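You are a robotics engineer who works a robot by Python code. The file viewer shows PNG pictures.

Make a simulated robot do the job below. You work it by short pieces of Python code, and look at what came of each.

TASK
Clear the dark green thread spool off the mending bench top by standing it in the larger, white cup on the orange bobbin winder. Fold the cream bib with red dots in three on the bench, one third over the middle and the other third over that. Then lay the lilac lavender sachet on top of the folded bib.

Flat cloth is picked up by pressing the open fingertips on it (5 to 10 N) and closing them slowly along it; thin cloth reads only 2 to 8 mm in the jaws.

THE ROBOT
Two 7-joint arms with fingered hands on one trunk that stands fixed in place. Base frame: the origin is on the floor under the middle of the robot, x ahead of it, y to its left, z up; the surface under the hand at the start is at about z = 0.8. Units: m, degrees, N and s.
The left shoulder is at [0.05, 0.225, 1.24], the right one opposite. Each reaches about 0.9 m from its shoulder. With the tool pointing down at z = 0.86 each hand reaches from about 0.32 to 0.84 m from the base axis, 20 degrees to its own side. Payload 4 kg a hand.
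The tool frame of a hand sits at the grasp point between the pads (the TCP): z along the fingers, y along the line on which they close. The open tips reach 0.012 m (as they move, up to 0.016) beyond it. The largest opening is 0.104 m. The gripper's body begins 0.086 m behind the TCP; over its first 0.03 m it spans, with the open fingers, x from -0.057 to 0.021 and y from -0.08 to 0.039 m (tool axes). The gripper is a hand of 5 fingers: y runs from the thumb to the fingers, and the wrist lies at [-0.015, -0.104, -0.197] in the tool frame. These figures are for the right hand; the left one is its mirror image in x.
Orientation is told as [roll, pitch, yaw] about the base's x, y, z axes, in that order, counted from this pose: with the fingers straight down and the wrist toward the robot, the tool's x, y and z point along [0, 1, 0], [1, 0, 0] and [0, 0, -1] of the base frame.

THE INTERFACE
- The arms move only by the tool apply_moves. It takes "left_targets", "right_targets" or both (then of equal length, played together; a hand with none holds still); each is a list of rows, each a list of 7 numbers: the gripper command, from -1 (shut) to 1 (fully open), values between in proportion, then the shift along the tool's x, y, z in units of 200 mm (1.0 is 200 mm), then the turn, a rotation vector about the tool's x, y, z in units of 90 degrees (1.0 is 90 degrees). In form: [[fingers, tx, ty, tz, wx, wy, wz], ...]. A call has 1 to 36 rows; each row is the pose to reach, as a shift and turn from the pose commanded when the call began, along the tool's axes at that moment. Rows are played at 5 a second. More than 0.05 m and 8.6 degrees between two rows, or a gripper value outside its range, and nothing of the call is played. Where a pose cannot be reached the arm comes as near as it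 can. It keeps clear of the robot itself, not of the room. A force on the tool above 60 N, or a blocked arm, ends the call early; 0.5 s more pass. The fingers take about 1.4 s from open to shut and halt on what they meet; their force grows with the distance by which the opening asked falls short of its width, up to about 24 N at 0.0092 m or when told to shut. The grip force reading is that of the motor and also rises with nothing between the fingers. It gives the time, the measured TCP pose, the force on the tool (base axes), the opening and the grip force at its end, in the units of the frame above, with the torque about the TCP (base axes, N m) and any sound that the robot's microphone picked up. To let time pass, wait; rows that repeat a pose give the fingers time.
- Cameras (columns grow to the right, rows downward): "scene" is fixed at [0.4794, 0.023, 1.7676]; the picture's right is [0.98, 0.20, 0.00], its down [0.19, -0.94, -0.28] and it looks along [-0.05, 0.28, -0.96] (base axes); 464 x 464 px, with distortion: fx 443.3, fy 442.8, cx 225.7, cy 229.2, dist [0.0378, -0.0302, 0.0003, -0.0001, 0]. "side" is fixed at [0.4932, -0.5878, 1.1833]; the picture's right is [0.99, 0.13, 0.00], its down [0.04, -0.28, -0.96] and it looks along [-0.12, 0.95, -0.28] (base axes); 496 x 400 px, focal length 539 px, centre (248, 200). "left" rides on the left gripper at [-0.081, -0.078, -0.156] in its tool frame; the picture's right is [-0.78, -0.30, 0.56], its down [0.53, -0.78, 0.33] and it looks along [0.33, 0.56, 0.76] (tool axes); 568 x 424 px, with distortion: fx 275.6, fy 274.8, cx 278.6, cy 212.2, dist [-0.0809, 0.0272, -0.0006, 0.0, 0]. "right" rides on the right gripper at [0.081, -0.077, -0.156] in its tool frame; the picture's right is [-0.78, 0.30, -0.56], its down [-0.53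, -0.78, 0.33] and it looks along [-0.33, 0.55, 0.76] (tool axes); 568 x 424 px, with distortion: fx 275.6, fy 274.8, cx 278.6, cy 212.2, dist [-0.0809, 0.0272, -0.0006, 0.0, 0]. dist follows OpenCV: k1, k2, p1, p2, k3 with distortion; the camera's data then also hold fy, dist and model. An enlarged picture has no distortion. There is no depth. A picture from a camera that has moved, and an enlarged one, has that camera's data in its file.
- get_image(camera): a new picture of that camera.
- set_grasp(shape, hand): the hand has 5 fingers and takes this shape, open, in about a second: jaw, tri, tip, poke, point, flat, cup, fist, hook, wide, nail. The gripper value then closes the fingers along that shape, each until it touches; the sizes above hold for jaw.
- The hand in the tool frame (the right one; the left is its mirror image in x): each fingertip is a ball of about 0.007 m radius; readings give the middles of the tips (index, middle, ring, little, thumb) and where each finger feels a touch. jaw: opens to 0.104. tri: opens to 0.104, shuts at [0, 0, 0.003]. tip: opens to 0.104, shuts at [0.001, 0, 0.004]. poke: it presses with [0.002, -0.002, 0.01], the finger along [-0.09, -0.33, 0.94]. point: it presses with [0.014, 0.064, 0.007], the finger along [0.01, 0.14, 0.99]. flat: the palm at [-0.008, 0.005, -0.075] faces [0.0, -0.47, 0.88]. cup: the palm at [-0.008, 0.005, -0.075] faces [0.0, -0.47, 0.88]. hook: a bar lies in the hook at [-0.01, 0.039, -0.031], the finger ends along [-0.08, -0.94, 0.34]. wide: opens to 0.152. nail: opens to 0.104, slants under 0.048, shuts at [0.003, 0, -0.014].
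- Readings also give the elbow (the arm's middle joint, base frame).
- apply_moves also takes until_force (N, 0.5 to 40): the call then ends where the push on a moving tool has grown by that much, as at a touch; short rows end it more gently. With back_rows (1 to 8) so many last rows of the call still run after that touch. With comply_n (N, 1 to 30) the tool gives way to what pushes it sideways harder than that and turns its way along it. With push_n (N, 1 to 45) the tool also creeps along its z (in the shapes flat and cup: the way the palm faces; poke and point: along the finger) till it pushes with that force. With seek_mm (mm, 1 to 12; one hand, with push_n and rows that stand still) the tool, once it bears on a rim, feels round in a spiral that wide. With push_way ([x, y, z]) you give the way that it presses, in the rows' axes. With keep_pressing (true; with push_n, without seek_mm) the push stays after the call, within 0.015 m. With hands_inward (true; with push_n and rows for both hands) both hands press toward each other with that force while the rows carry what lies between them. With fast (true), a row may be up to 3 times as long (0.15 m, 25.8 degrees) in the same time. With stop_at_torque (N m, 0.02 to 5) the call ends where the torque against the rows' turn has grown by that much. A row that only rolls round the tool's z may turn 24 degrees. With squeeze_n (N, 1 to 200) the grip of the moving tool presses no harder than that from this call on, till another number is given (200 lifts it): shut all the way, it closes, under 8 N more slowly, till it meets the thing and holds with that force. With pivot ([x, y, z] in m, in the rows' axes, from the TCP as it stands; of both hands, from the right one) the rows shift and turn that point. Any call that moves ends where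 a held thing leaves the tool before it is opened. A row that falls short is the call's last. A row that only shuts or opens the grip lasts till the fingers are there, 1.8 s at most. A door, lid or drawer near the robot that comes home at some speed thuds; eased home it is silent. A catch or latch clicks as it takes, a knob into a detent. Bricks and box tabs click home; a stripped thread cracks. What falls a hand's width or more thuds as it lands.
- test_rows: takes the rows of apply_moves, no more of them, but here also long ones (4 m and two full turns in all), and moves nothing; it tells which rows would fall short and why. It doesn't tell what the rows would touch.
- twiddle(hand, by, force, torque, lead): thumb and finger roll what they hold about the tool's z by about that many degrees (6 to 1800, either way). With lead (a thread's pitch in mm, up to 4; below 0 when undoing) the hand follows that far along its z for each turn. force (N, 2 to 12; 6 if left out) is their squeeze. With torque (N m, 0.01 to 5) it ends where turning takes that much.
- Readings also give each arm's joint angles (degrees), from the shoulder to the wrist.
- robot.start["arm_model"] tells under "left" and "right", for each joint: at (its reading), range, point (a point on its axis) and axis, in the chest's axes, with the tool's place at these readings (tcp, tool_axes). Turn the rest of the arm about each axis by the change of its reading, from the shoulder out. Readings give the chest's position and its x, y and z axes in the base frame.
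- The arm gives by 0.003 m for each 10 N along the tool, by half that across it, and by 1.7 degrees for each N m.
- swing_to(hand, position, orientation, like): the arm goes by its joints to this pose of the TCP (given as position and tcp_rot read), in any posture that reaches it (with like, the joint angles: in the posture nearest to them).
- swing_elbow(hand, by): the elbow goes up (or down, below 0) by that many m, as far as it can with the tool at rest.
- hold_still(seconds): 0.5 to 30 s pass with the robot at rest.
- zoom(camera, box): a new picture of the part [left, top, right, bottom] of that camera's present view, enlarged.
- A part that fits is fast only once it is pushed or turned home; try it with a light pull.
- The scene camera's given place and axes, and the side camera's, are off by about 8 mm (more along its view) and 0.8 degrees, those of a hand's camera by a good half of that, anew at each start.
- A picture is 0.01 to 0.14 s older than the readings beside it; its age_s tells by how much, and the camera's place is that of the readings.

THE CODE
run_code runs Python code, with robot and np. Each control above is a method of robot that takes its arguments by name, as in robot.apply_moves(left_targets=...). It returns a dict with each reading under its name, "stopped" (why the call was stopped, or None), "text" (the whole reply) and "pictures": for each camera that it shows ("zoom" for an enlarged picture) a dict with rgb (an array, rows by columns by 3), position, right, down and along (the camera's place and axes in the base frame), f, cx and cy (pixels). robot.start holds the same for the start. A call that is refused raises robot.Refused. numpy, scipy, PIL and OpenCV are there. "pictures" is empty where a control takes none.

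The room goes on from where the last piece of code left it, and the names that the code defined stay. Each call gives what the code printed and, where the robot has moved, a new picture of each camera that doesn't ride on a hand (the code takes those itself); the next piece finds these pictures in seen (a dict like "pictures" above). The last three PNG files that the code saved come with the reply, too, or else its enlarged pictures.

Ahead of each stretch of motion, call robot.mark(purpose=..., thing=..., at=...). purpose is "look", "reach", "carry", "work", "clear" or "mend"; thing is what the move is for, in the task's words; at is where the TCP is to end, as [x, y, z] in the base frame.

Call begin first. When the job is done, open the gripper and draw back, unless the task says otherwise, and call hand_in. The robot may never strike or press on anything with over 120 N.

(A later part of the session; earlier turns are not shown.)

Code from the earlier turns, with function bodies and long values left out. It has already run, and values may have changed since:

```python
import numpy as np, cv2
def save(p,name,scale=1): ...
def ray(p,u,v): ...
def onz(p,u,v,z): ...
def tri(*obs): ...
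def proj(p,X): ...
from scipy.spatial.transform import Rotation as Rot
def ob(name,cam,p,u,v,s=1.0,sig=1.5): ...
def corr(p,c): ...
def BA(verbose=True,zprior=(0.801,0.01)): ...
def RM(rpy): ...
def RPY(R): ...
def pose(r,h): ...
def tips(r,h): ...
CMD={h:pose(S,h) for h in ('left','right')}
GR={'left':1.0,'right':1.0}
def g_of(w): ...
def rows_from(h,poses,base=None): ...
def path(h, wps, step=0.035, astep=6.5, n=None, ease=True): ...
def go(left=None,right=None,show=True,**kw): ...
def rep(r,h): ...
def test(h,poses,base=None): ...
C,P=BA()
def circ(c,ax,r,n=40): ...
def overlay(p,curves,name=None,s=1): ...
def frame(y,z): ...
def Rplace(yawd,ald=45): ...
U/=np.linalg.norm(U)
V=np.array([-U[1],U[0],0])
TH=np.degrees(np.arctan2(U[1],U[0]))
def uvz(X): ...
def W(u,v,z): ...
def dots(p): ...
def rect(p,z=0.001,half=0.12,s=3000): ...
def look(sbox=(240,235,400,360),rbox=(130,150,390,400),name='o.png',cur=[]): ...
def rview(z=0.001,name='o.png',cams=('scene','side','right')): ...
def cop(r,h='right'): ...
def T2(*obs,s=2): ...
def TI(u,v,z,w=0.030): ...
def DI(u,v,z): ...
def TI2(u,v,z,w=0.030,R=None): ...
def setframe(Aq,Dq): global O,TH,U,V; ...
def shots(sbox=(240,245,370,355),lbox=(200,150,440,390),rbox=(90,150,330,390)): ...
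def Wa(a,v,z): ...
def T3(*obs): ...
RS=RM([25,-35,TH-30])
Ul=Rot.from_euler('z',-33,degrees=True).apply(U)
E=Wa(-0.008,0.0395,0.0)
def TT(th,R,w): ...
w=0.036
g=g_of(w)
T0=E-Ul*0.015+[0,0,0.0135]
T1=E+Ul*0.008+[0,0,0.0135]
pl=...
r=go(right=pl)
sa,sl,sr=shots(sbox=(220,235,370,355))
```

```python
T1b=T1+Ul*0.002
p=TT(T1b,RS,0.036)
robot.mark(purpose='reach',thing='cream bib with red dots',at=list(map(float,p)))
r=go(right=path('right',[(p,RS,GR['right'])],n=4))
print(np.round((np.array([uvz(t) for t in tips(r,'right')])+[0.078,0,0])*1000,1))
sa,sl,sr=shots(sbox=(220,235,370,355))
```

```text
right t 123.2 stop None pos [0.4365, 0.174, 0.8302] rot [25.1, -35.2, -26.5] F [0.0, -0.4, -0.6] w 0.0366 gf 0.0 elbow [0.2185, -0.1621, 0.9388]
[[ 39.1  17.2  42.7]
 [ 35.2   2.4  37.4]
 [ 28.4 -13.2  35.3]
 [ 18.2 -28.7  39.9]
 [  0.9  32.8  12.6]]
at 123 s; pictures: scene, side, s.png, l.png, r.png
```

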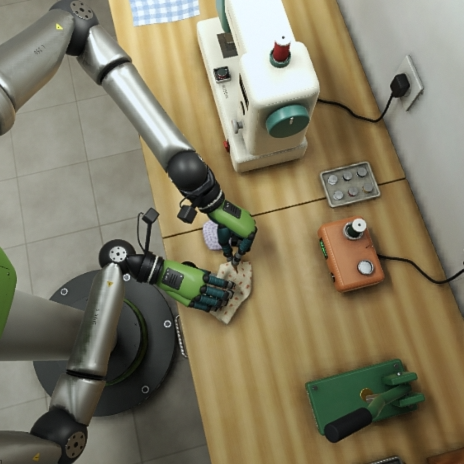

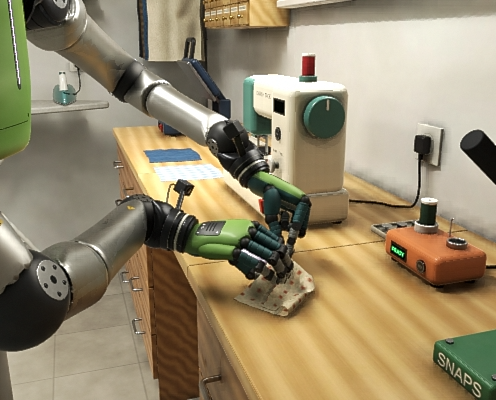

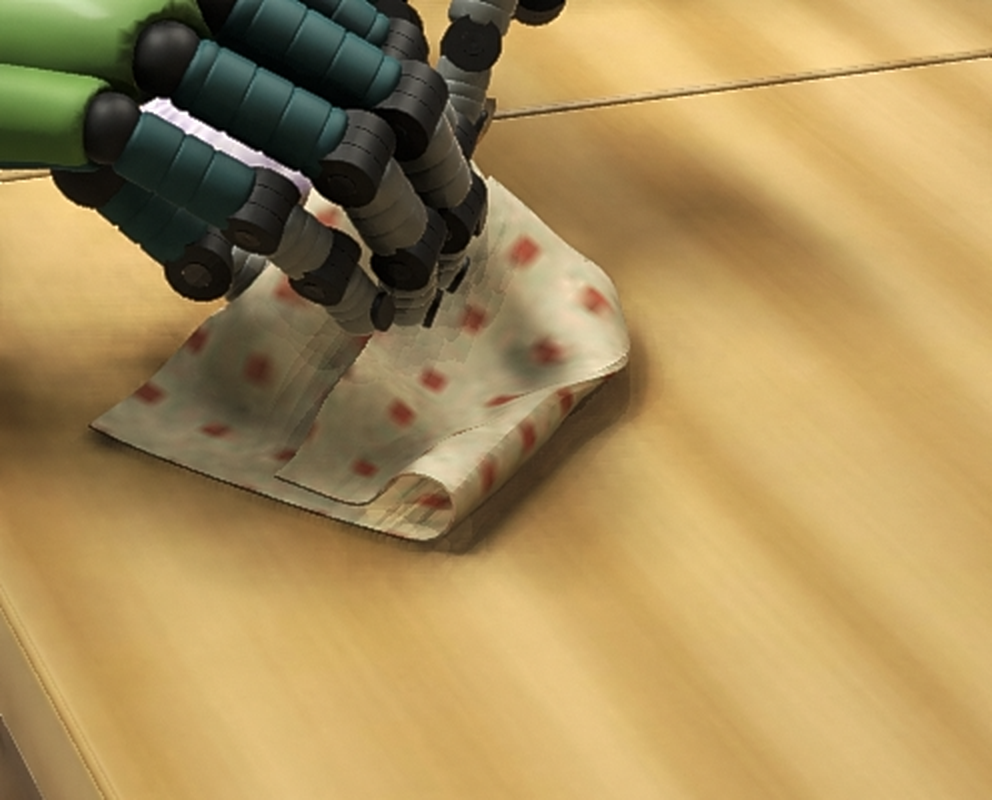

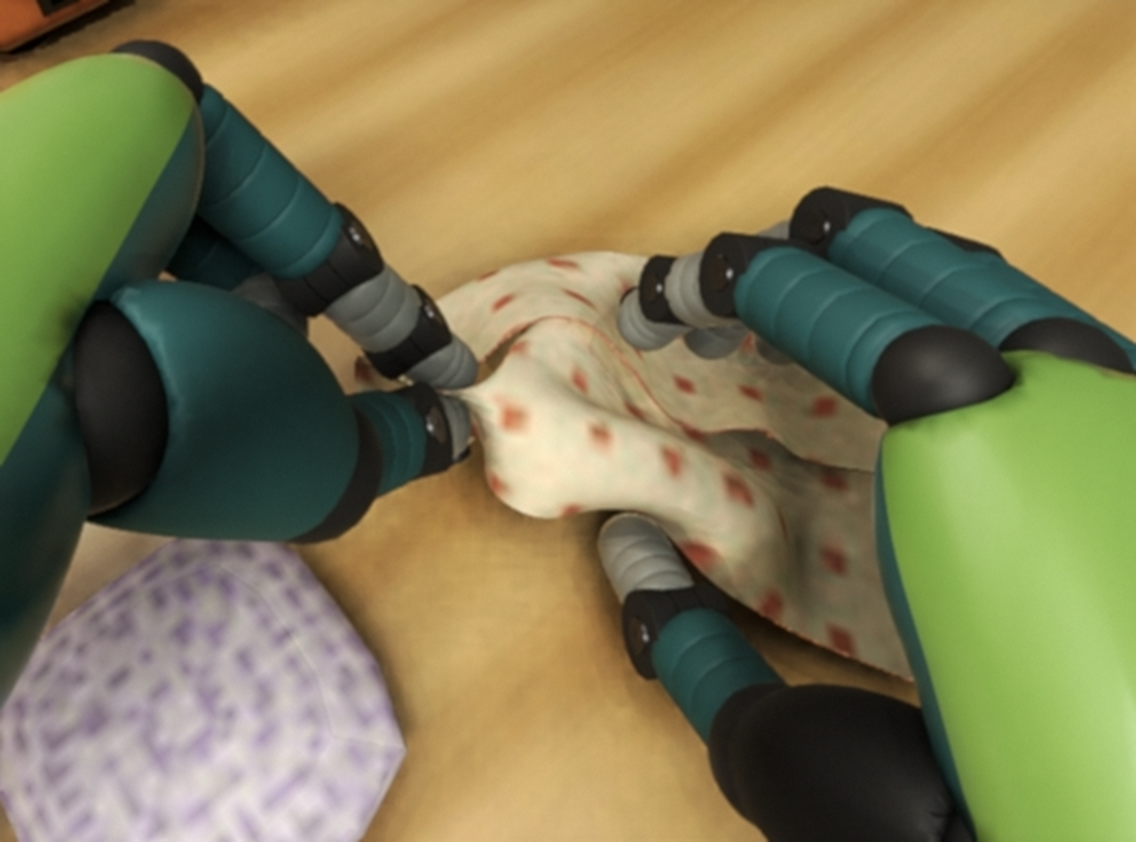

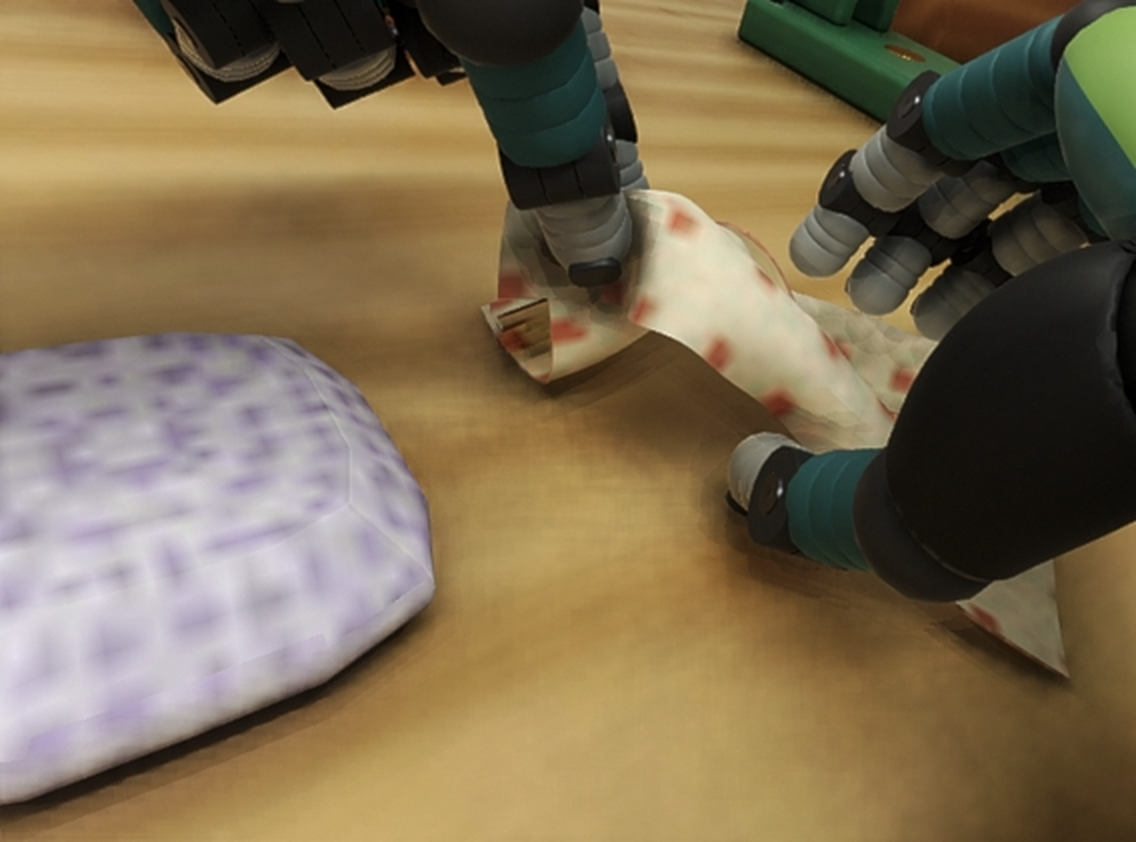

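```python
print('row3',T3((sl,497,485,2),(sr,640,312,2)))
print('row4',T3((sl,570,512,2),(sr,717,353,2)))
print('row3b',T3((sl,511,418,2),(sr,681,222,2)))
print('row7',T3((sl,770,604,2),(sa,197,340,2)))
print('row8',T3((sl,840,640,2),(sa,149,392,2),(sr,985,622,2)))
X5=None
for z in (0.015,0.02,0.025,0.03):
    X=onz(sr,(777+.5)/2-.5,(402+.5)/2-.5,0.8005+z);print(z,np.round((uvz(X)+[0.078,0,0])*1000,1), np.array(proj(sl,X))*2)
for z in (0.01,0.015,0.02,0.025):
    X=onz(sl,(700+.5)/2-.5,(553+.5)/2-.5,0.8005+z);print(z,np.round((uvz(X)+[0.078,0,0])*1000,1), np.array(proj(sr,X))*2)
```

```text
row3 (array([15.3, 62. , 41.4]), [0.0005, 0.0005])
row4 (array([ 6. , 49.7, 40.2]), [0.0006, 0.0006])
row3b (array([21.9, 57.3, 57.1]), [0.0007, 0.0007])
row7 (array([-18.7,  10. ,  11.6]), [0.0004, 0.0004])
row8 (array([-28.6,  -4.3,   6. ]), [0.0013, 0.001, 0.0017])
0.015 [25.9 21.9 15. ] [[634.5307 430.4669]]
0.02 [19.3 25.8 20. ] [[635.057  452.9446]]
0.025 [12.6 29.8 25. ] [[635.6268 477.2786]]
0.03 [ 6.  33.8 30. ] [[636.2456 503.7087]]
0.01 [-3.6 18.8 10. ] [[830.1705 517.4719]]
0.015 [-4.5 20.5 15. ] [[832.2358 501.3427]]
0.02 [-5.4 22.3 20. ] [[834.381  484.5898]]
0.025 [-6.3 24.  25. ] [[836.6108 467.1764]]
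at 123 s; pictures: none, as the robot has not moved
```

```python
Vl=np.array([-Ul[1],Ul[0],0])
th=T1b+Vl*0.014+np.array([0,0,-0.001])
mid=T1b+Vl*0.009-Ul*0.006+np.array([0,0,-0.001])
pr=path('right',[(TT(mid,RS,0.036),RS,GR['right']),(TT(th,RS,0.036),RS,GR['right'])],n=5)
pl=path('left',[(CMD['left'][0]+[0,0,0.006],CMD['left'][1],-1)],n=4)
print(robot.test_rows(right_targets=rows_from('right',pr),left_targets=rows_from('left',pl+[pl[-1]]))['text'])
```

```text
every row is in reach
left fingertips at the last pose, as now bent (base frame): [[0.457, 0.218, 0.854], [0.448, 0.264, 0.899], [0.445, 0.281, 0.895], [0.443, 0.293, 0.892], [0.445, 0.224, 0.851]]
right fingertips at the last pose, as now bent (base frame): [[0.465, 0.183, 0.842], [0.461, 0.168, 0.836], [0.456, 0.152, 0.834], [0.447, 0.135, 0.839], [0.425, 0.196, 0.812]]
at 123 s; pictures: scene, side
```

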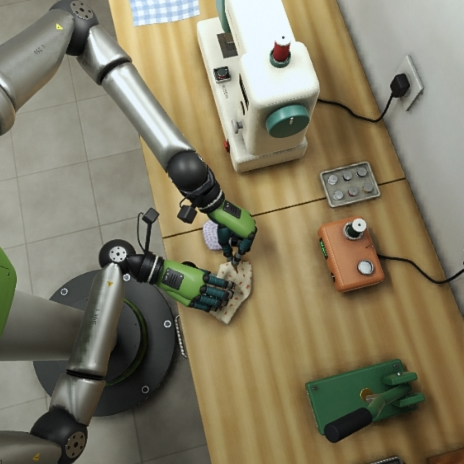

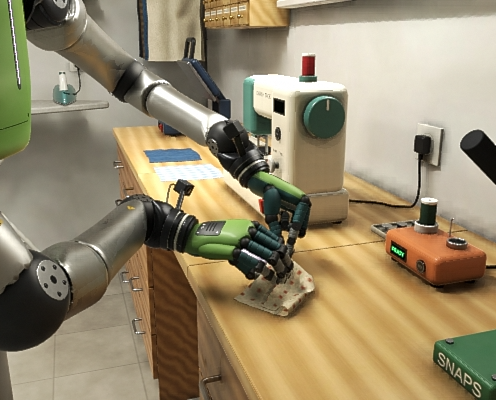

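```python
def tp(r,h): print(h,np.round((np.array([uvz(t) for t in tips(r,h)])+[0.078,0,0])*1000,1).tolist())
robot.mark(purpose='mend',thing='cream bib with red dots',at=list(map(float,pr[-1][0])))
r=go(left=pl,right=pr)
tp(r,'right');tp(r,'left')
sa,sl,sr=shots(sbox=(220,235,370,355))
```

```text
left t 124.6 stop None pos [0.4532, 0.2242, 0.8553] rot [-35.1, -0.5, 3.5] F [0.5, 0.1, -0.7] w 0.0001 gf 9.7 elbow [0.0882, 0.5398, 1.0947]
right t 124.6 stop None pos [0.4438, 0.1861, 0.8294] rot [25.4, -35.1, -26.6] F [-0.4, 1.3, 0.5] w 0.0366 gf 0.1 elbow [0.2242, -0.1483, 0.9466]
right [[47.1, 28.8, 41.9], [43.3, 14.0, 36.6], [36.5, -1.6, 34.3], [26.3, -17.1, 38.8], [8.9, 44.4, 11.9]]
left [[41.0, 66.2, 53.2], [35.1, 112.6, 97.7], [31.9, 129.7, 93.9], [31.6, 142.1, 89.8], [29.9, 73.0, 49.8]]
at 125 s; pictures: scene, side, s.png, l.png, r.png
```

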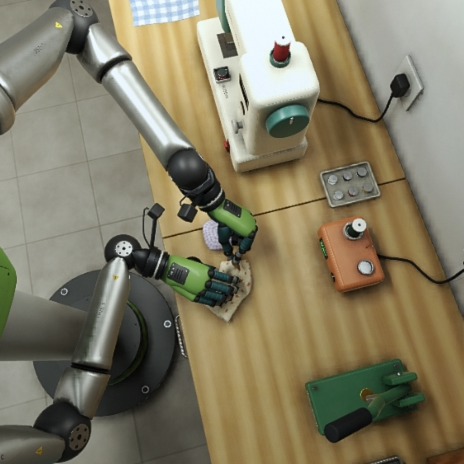

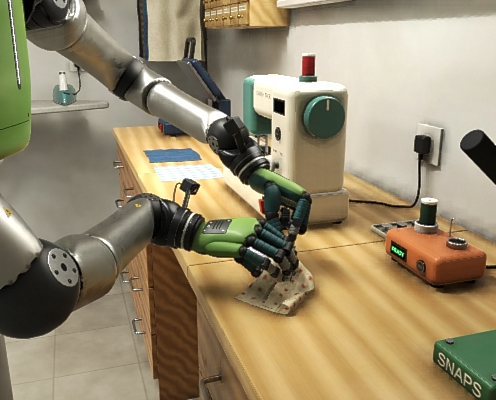

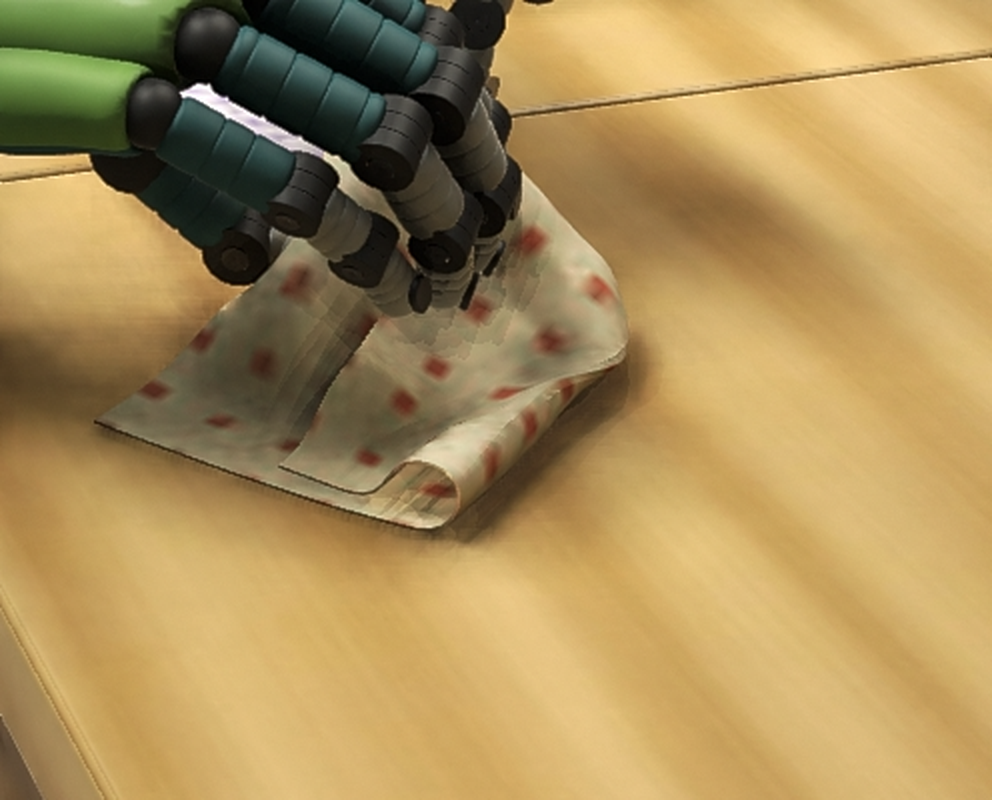

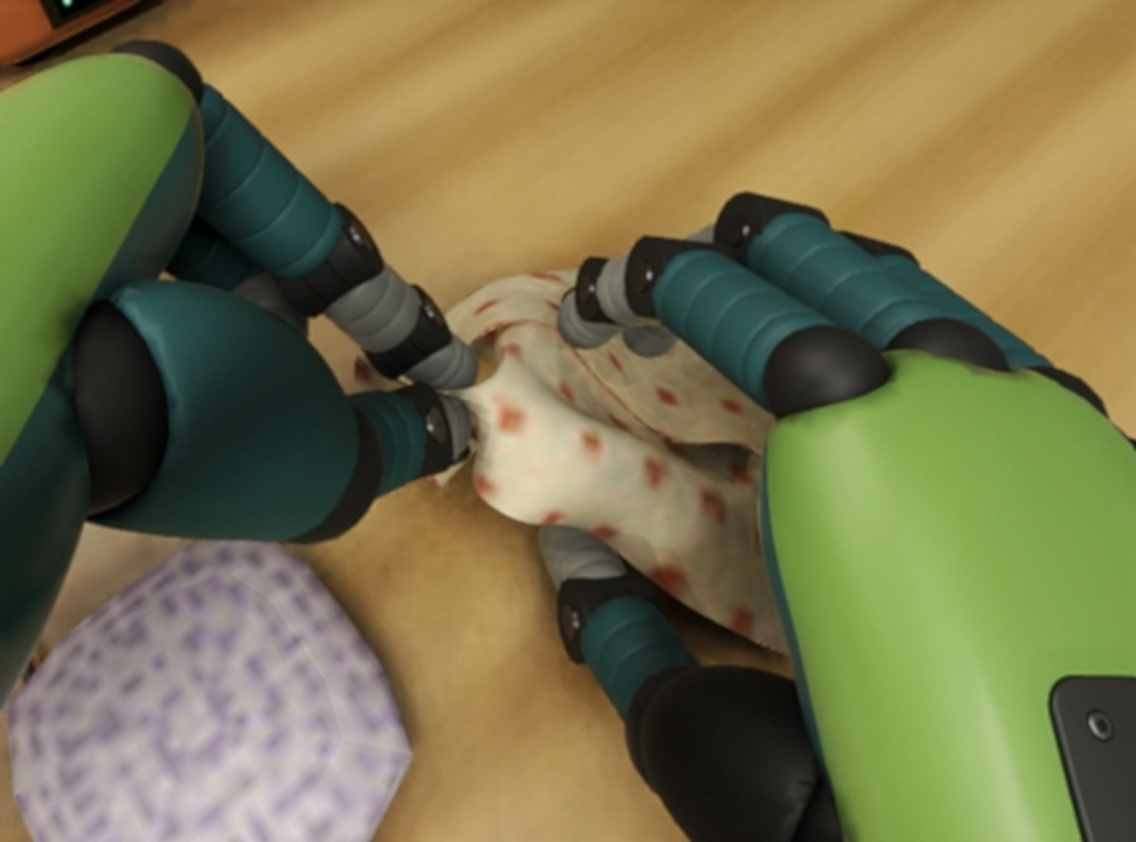

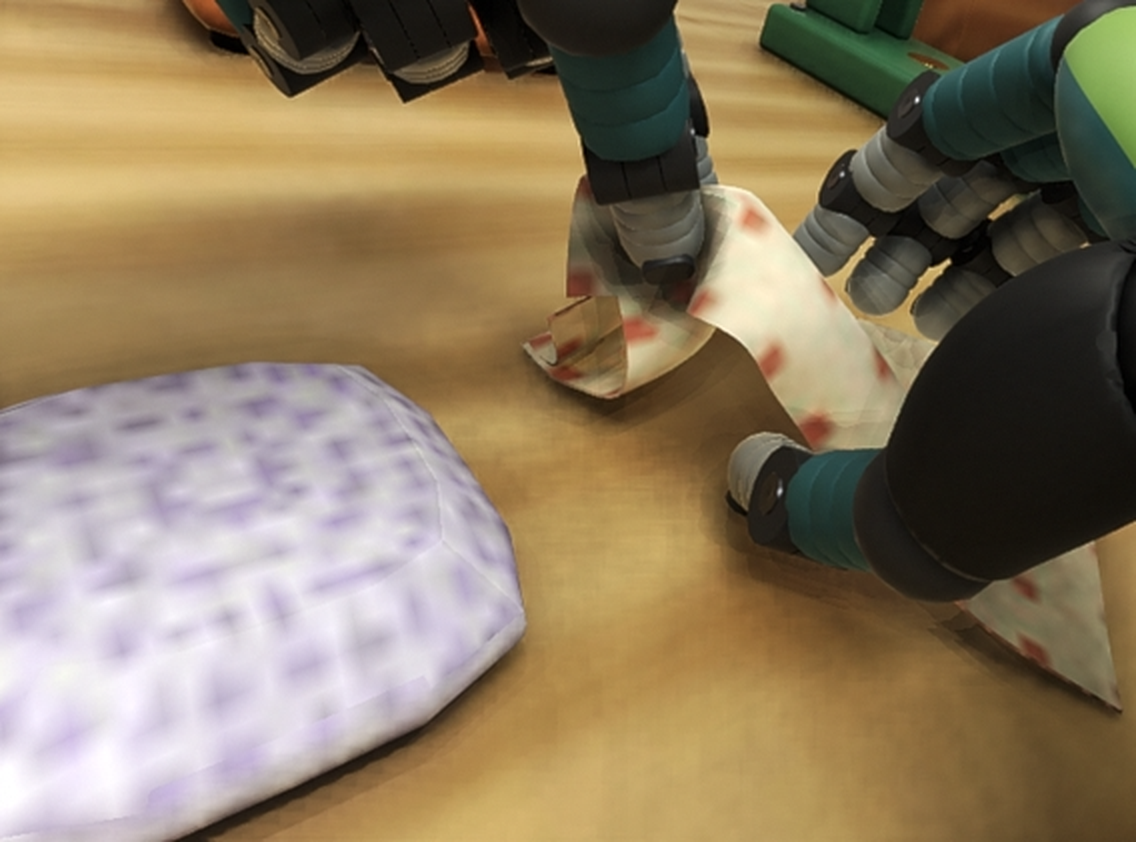

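```python
print('row3',T3((sl,484,485,2),(sr,702,302,2)))
print('row4',T3((sl,552,518,2),(sr,770,360,2)))
print('row5',T3((sl,602,532,2),(sr,815,429,2)))
print('row3b',T3((sl,510,418,2),(sr,752,220,2)))
print('row4b',T3((sl,591,442,2),(sr,829,289,2)))
print('row5b',T3((sl,654,472,2),(sr,883,366,2)))
print('row7',T3((sl,742,620,2),(sa,202,340,2)))
print('row6b',T3((sl,713,506,2),(sa,297,281,2)))
print('row8',T3((sa,154,390,2),(sr,1034,652,2)))
print('D',T3((sa,95,423,2),(sr,1121,712,2)))
for z in (0.012,0.016,0.02,0.025):
    X=onz(sl,(668+.5)/2-.5,(577+.5)/2-.5,0.8005+z);print('row6',z,np.round((uvz(X)+[0.078,0,0])*1000,1), np.array(proj(sa,X))*2)
```

```text
row3 (array([16.3, 66.2, 45.9]), [0.0016, 0.0016])
row4 (array([ 7. , 54.6, 41. ]), [0.0016, 0.0016])
row5 (array([ 4. , 42.7, 28.8]), [0.0018, 0.0018])
row3b (array([22.9, 58.9, 59.8]), [0.0016, 0.0016])
row4b (array([16. , 43.2, 51.3]), [0.0019, 0.0019])
row5b (array([ 9.5, 29.9, 39.7]), [0.0018, 0.0018])
row7 (array([-18.2,  17.1,   8.1]), [0.0002, 0.0002])
row6b (array([ 3.7, 17.1, 23.9]), [0.0, 0.0])
row8 (array([-28.1,  -1.3,   4.1]), [0.0001, 0.0001])
D (array([-40.4, -14.2,   1.9]), [0.0002, 0.0002])
row6 0.012 [-5.1 29.9 12. ] [[260.7811 302.4138]]
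row6 0.016 [-5.8 31.1 16. ] [[258.3824 284.6734]]
row6 0.02 [-6.5 32.3 20. ] [[255.984  266.9348]]
row6 0.025 [-7.3 33.9 25. ] [[252.9862 244.7642]]
at 125 s; pictures: none, as the robot has not moved
```

```python
wp=[(TT(Wa(0.007,0.037,0.0135),RS,0.036),RS,GR['right']),(TT(Wa(0.002,0.030,0.019),RS,0.036),RS,GR['right']),(TT(Wa(-0.003,0.024,0.026),RS,0.036),RS,GR['right'])]
pr=path('right',wp,n=6)
robot.mark(purpose='reach',thing='cream bib with red dots',at=list(map(float,pr[-1][0])))
r=go(right=pr)
tp(r,'right')
sa,sl,sr=shots(sbox=(220,235,370,355))
```

```text
right t 126.2 stop None pos [0.4339, 0.1629, 0.8424] rot [25.1, -35.1, -26.5] F [-1.2, 0.1, 0.6] w 0.0366 gf 0.0 elbow [0.2225, -0.1727, 0.9392]
right [[35.9, 6.3, 54.8], [32.0, -8.6, 49.6], [25.2, -24.1, 47.5], [14.9, -39.6, 52.0], [-2.4, 21.8, 24.9]]
at 126 s; pictures: scene, side, s.png, l.png, r.png
```

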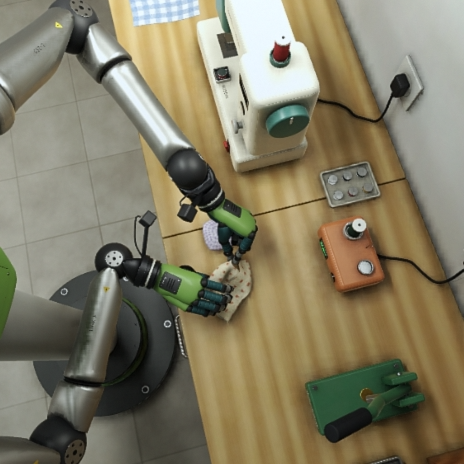

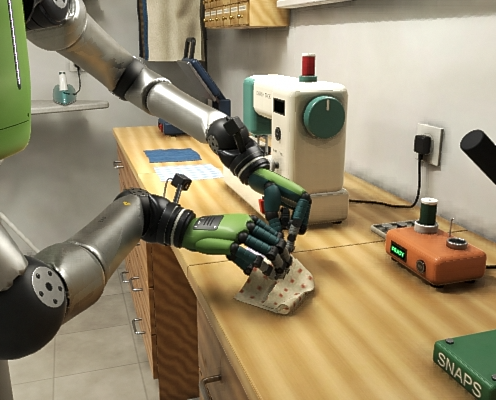

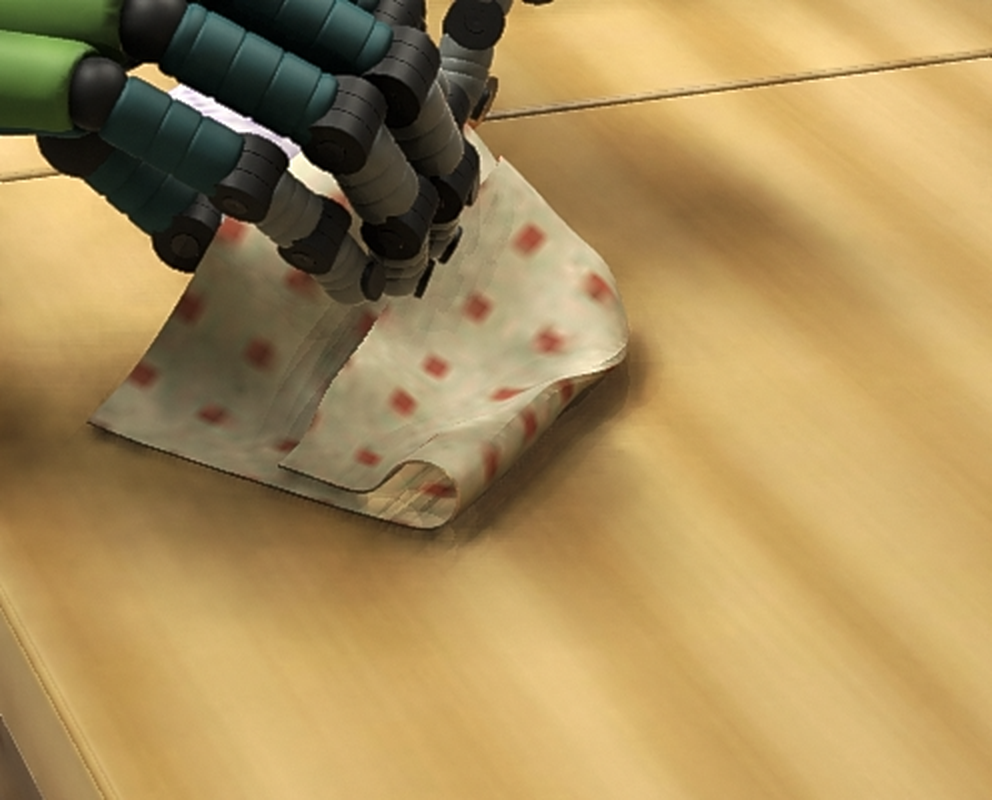

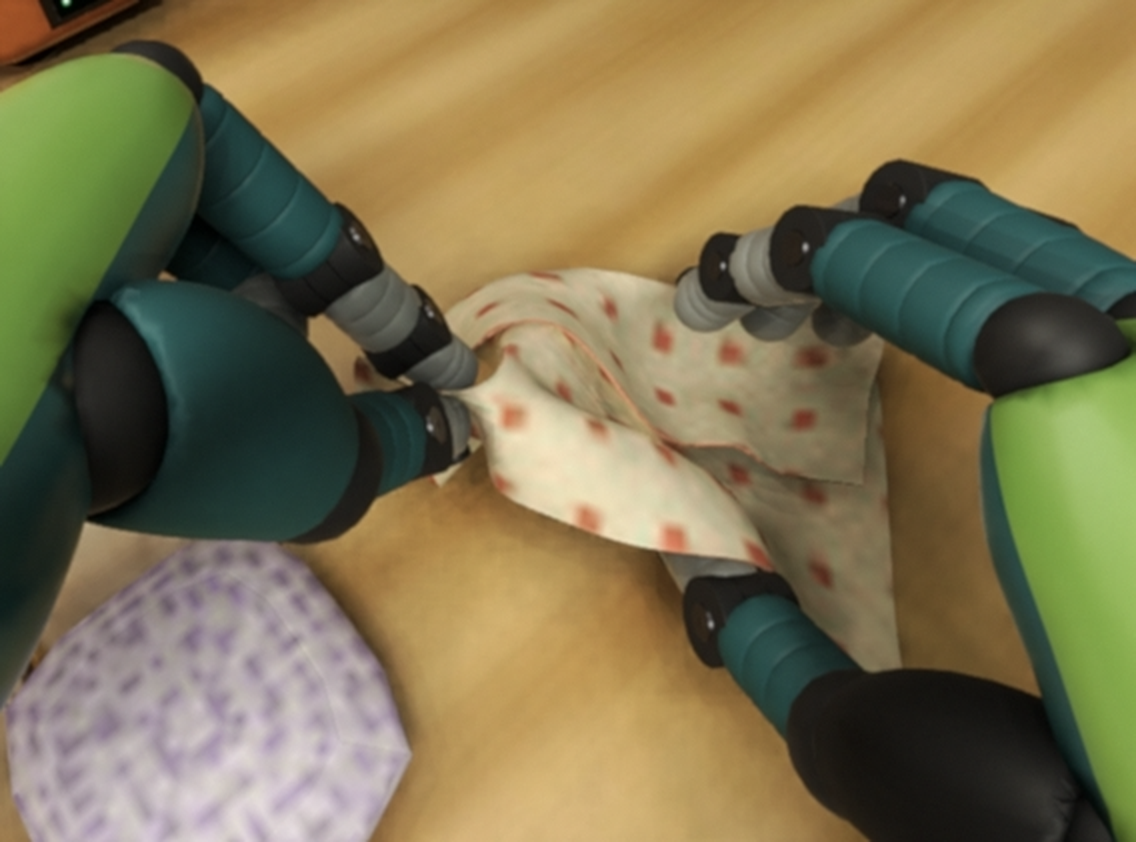

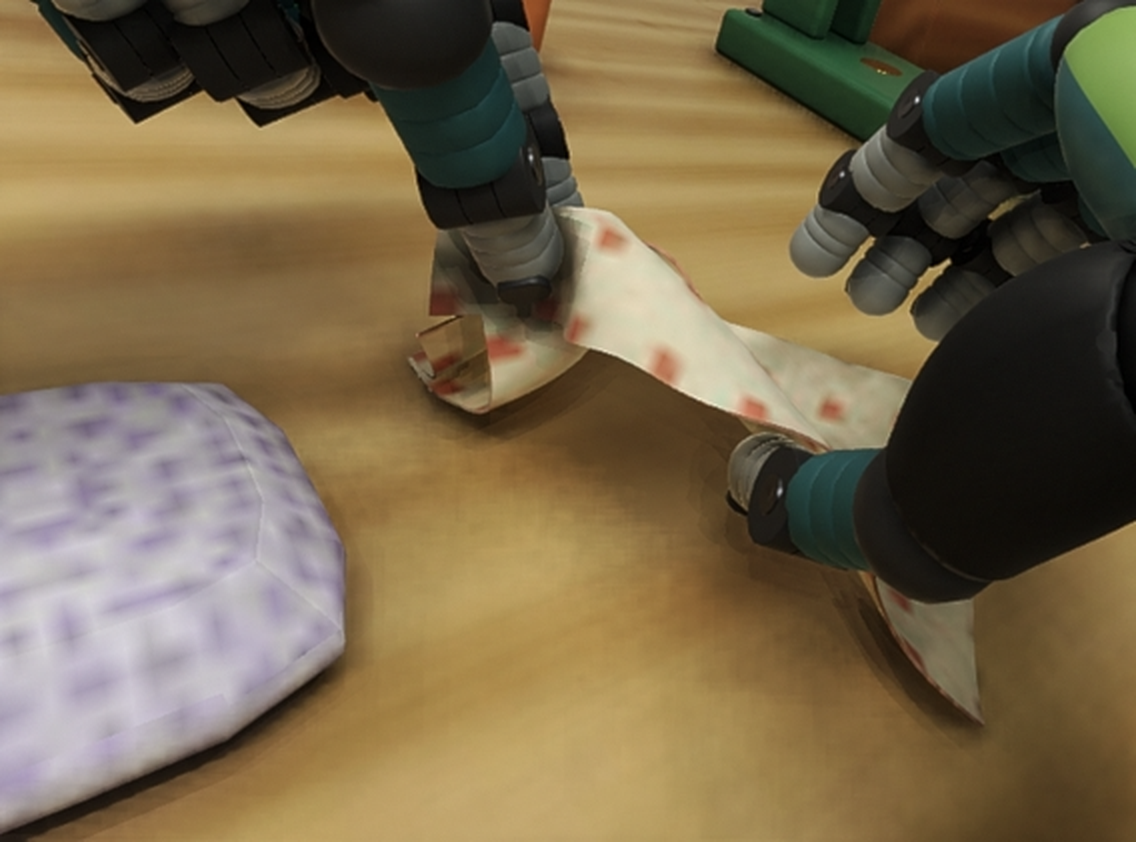

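```python
print('row3',T3((sl,501,484,2),(sr,575,328,2)))
print('row4',T3((sl,587,518,2),(sr,664,365,2)))
print('row5',T3((sl,673,538,2),(sr,753,410,2)))
print('row6',T3((sl,758,553,2),(sa,230,230,2)))
print('row6b',T3((sl,738,475,2),(sa,300,280,2)))
print('row7',T3((sa,189,307,2),(sr,900,600,2)))
print('row8',T3((sa,143,375,2),(sr,915,657,2)))
print('D',T3((sa,89,423,2),(sr,983,724,2)))
th=tips(r,'right')[4];print(np.array(proj(sl,th))*2,np.array(proj(sr,th))*2,np.array(proj(sa,th))*2)
```

```text
row3 (array([15.2, 62.2, 46.4]), [0.0021, 0.0021])
row4 (array([ 3. , 48.8, 48.3]), [0.0021, 0.0021])
row5 (array([-5.3, 33.8, 45.9]), [0.002, 0.002])
row6 (array([-11.4,  17.5,  36.2]), [0.0006, 0.0006])
row6b (array([ 5.8,  9.8, 27.9]), [0.0012, 0.0012])
row7 (array([-23.1,   1.6,  21.9]), [0.0032, 0.0032])
row8 (array([-30.1,  -5. ,   9.7]), [0.0003, 0.0003])
D (array([-41. , -17.1,   3.5]), [0.0007, 0.0007])
[[705.9752 535.7778]] [[762.5473 489.1605]] [[271.34   267.3519]]
at 126 s; pictures: none, as the robot has not moved
```

```python
th0=Wa(-0.003,0.024,0.026);th1=Wa(-0.0055,0.016,0.026)
seq=[(0.4,0.033),(0.8,0.027),(1,0.02),(1,0.013),(1,0.006),(1,0.0),(1,0.0),(1,0.0)]
pr=[(TT(th0+(th1-th0)*s,RS,w),RS,g_of(w)) for s,w in seq]
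robot.mark(purpose='reach',thing='cream bib with red dots',at=list(map(float,pr[-1][0])))
r=go(right=pr)
tp(r,'right')
sa,sl,sr=shots(sbox=(220,235,370,355))
```

```text
right t 128.2 stop None pos [0.4178, 0.1623, 0.8312] rot [25.3, -35.1, -26.6] F [0.0, -0.2, -0.2] w 0.0 gf 19.1 elbow [0.2048, -0.1731, 0.9309]
right [[5.9, 16.7, 32.1], [-0.3, 1.9, 23.9], [-9.0, -11.8, 21.0], [-18.6, -28.2, 26.2], [-3.3, 16.0, 23.0]]
at 128 s; pictures: scene, side, s.png, l.png, r.png
```

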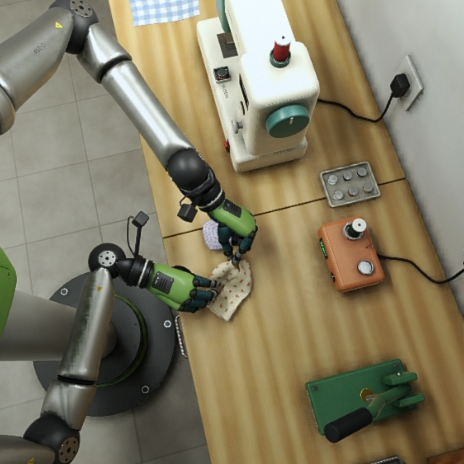

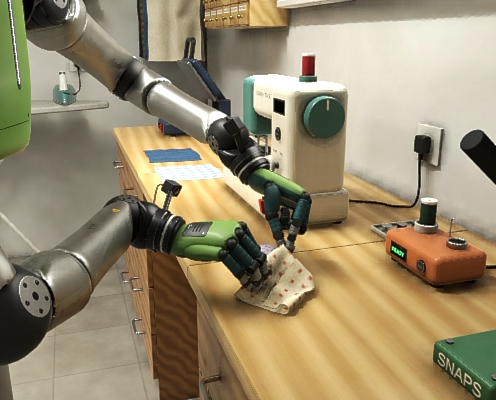

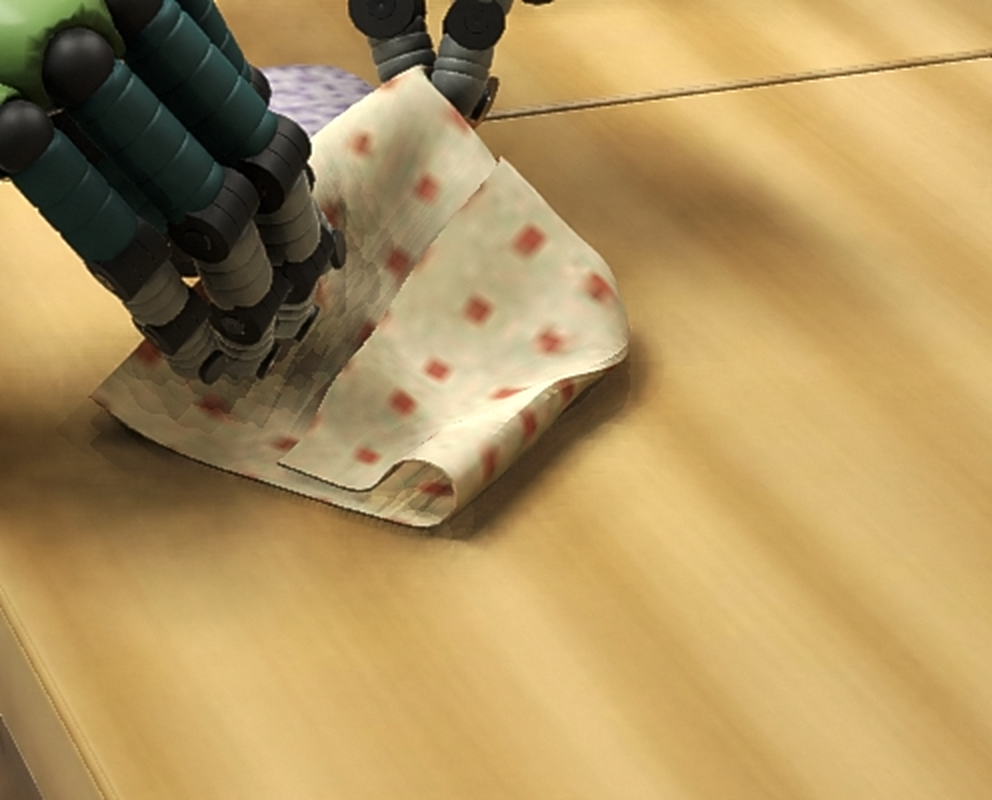

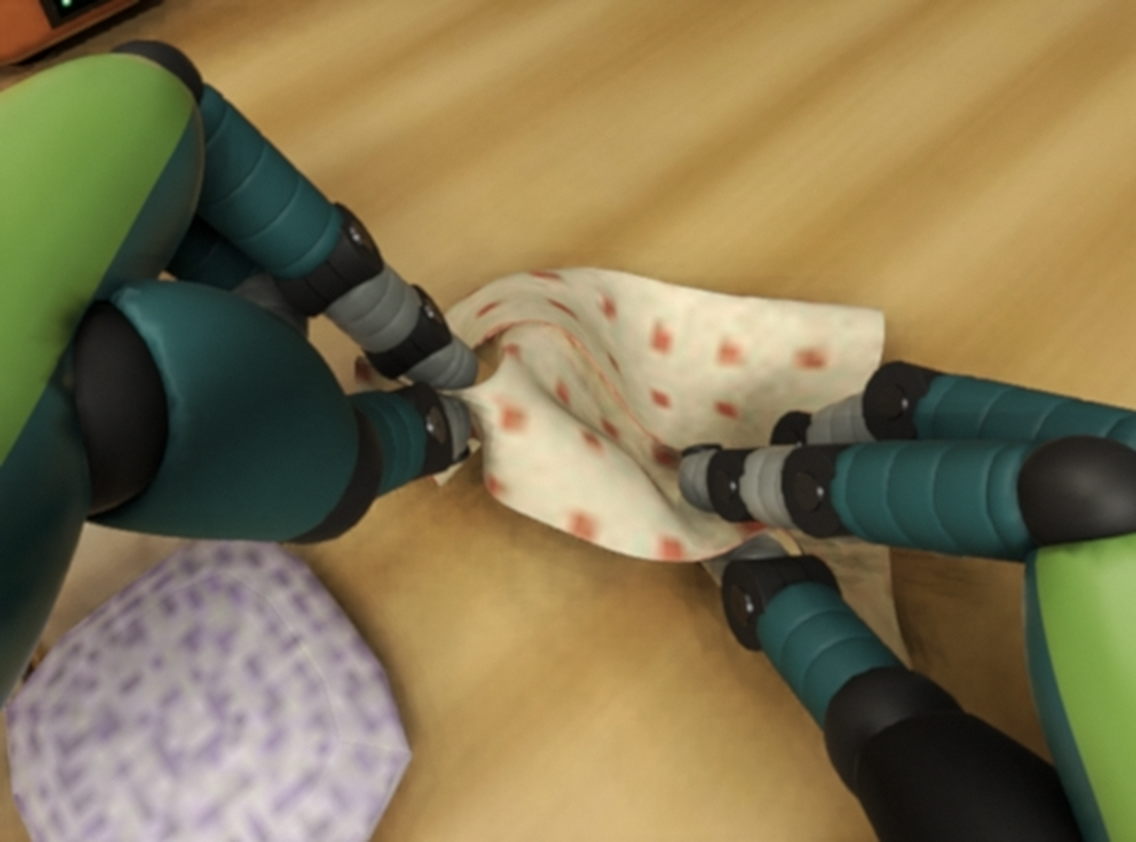

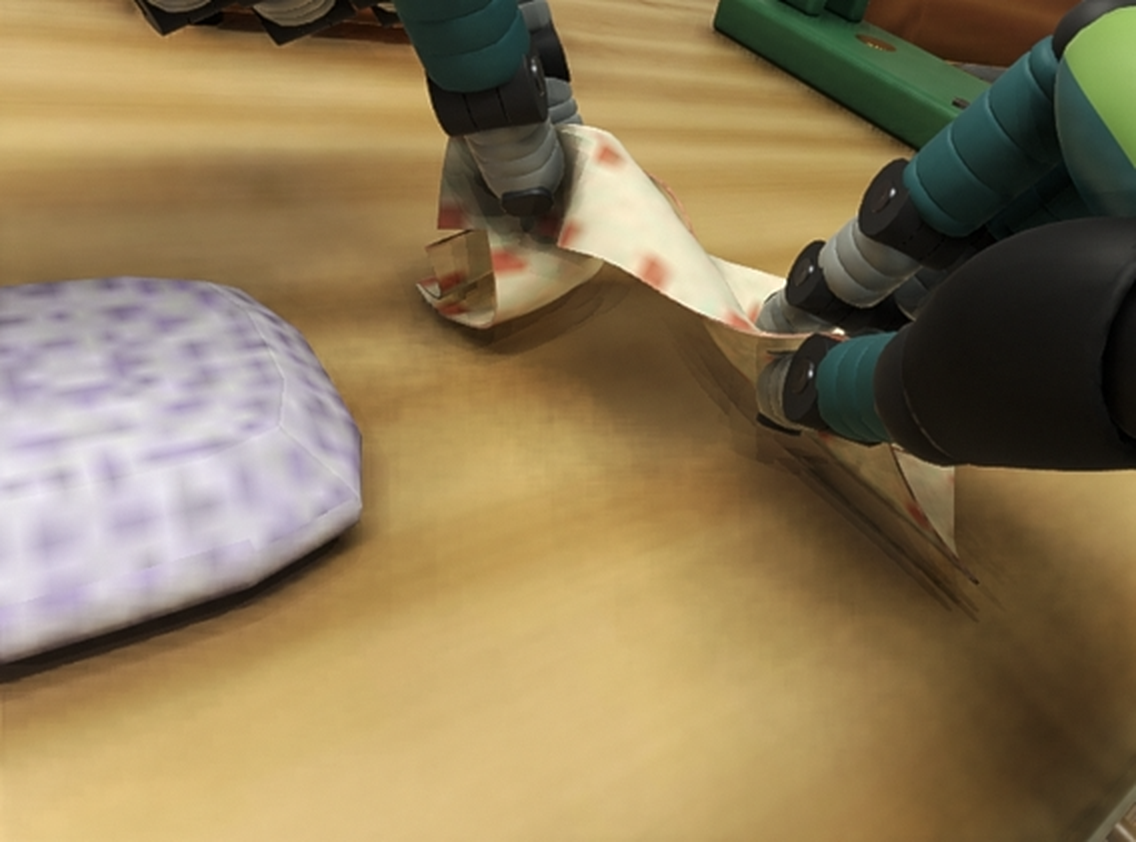

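```python
zr=corr(robot.zoom(camera='right',box=[165,200,245,270])['pictures']['zoom'],C['right']);save(zr,'r.png',2)
zs=corr(robot.zoom(camera='scene',box=[185,215,295,325])['pictures']['zoom'],C['scene']);save(zs,'s.png',2)
zl=corr(robot.zoom(camera='left',box=[230,230,350,330])['pictures']['zoom'],C['left']);save(zl,'l.png',2)
```

```text
at 128 s; pictures: r.png, s.png, l.png
```

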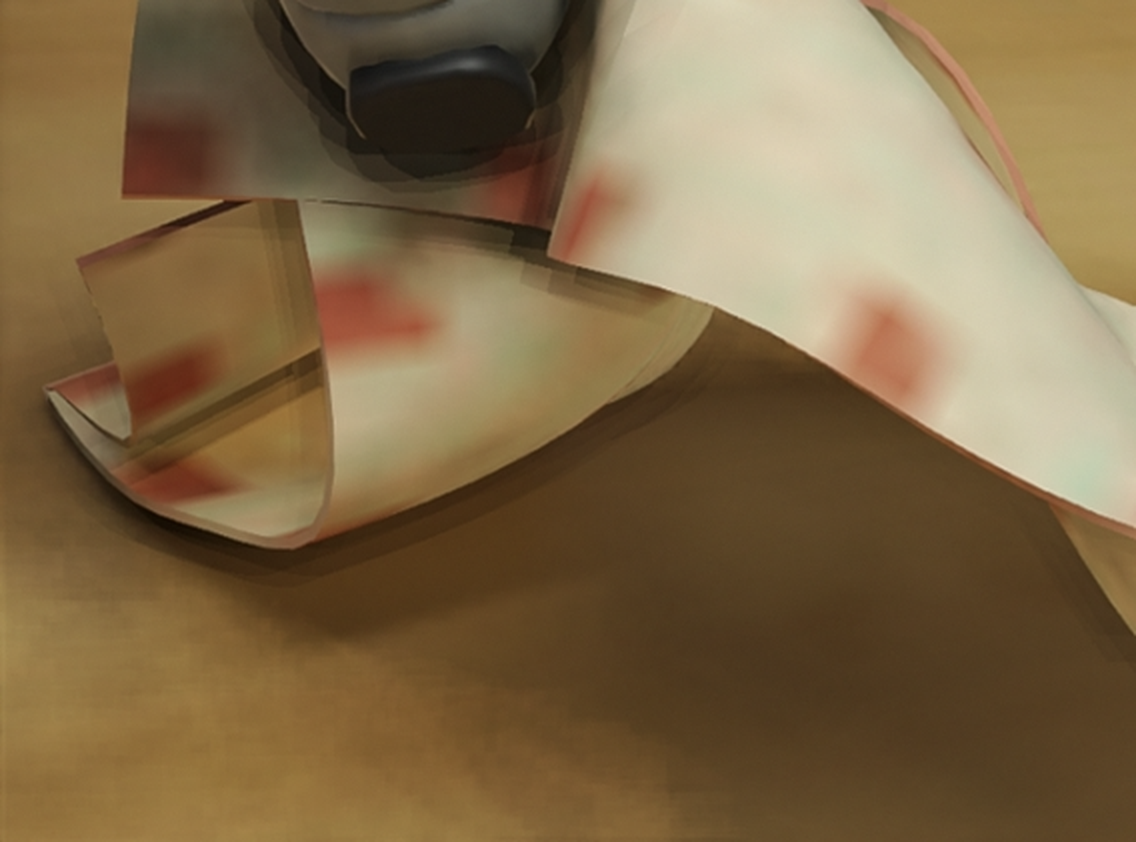

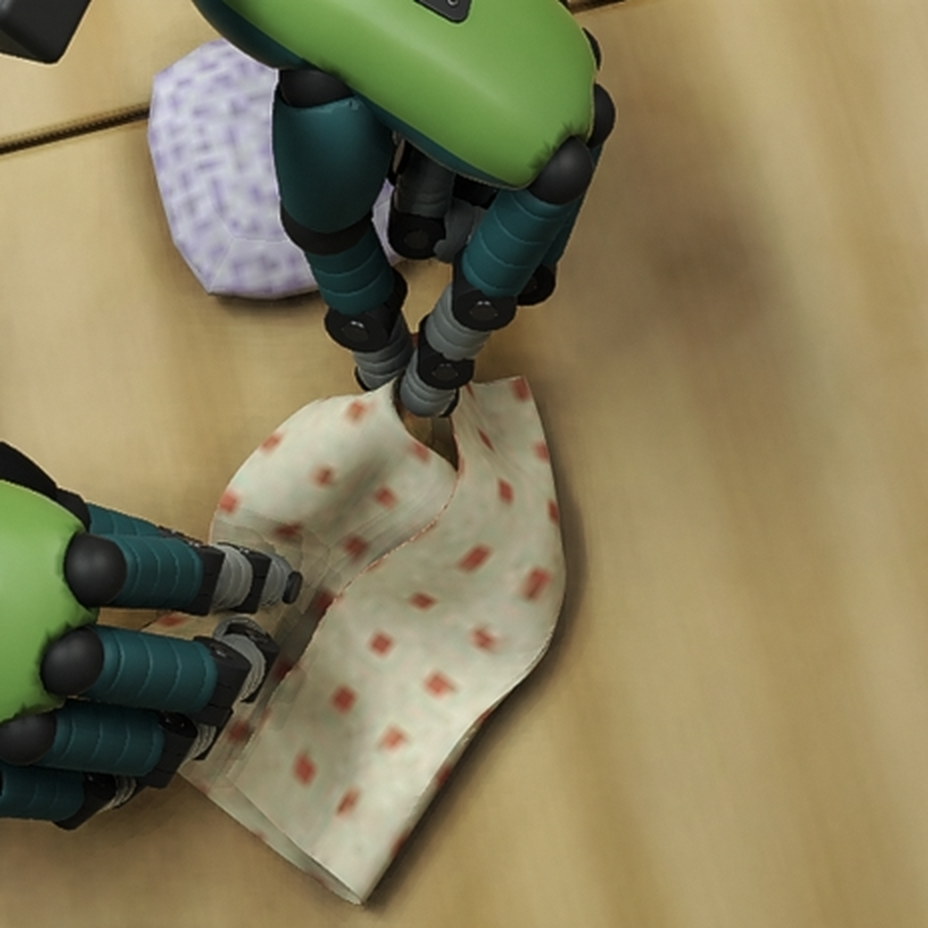

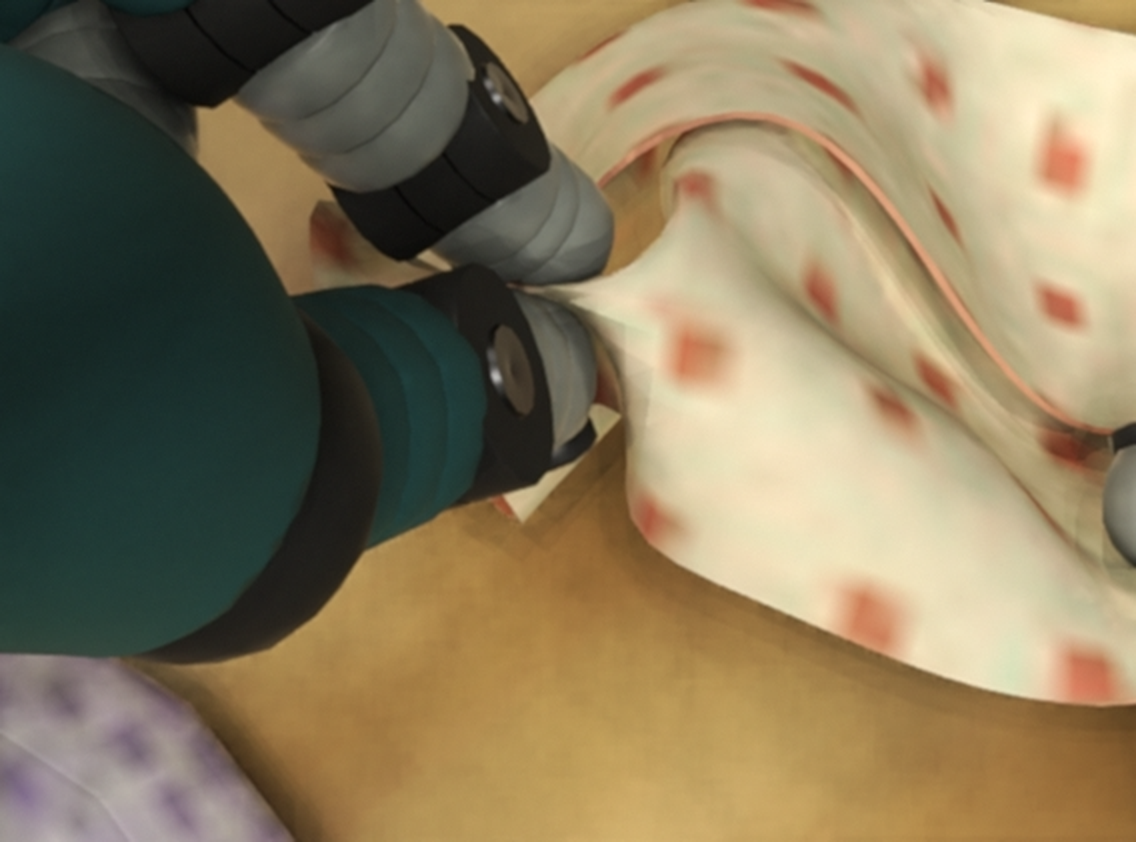

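```python
def OZ(p,u,v,z,s=2): return np.round((uvz(onz(p,(u+.5)/s-.5,(v+.5)/s-.5,0.8005+z))+[0.078,0,0])*1000,1)
for nm,(u,v,z) in dict(FR=(362,903,0.007),f1=(445,778,0.007),f2=(545,655,0.007),f3=(565,570,0.007),FL=(525,378,0.007),s1=(210,295,0.01),s2=(315,293,0.01),s3=(400,262,0.01),s4=(150,85,0.01),s5=(152,170,0.01),s6=(225,42,0.01)).items(): print(nm,OZ(zs,u,v,z))
print('FL',T3((zs,525,378,2),(zr,47,388,2)))
print('A',T3((zl,523,522,2),(zr,123,195,2)))
for z in (0.0,0.004): print('bend',OZ(zr,285,548,z))
print('sachet corner',OZ(sr,360,510,0.012),OZ(sl,410,755,0.012),OZ(sl,285,545,0.012))
```

```text
FR [ 40.8 -57.6   7. ]
f1 [ 57.5 -23.7   7. ]
f2 [78.9 10.8  7. ]
f3 [81.3 33.3  7. ]
FL [64.8 82.2  7. ]
s1 [-20.1  92.3  10. ]
s2 [ 7.2 96.7 10. ]
s3 [ 28.2 108.   10. ]
s4 [-44.5 147.3  10. ]
s5 [-40.4 124.   10. ]
s6 [-26.4 161.9  10. ]
FL (array([64.9, 83.7,  0.4]), [0.0, 0.0])
A (array([21. , 80.2, 39.7]), [0.005, 0.005])
bend [48.1 68.9  0. ]
bend [42.1 69.9  4. ]
sachet corner [-22.6  92.8  12. ] [-21.   95.8  12. ] [ 28.3 111.1  12. ]
at 128 s; pictures: none, as the robot has not moved
```

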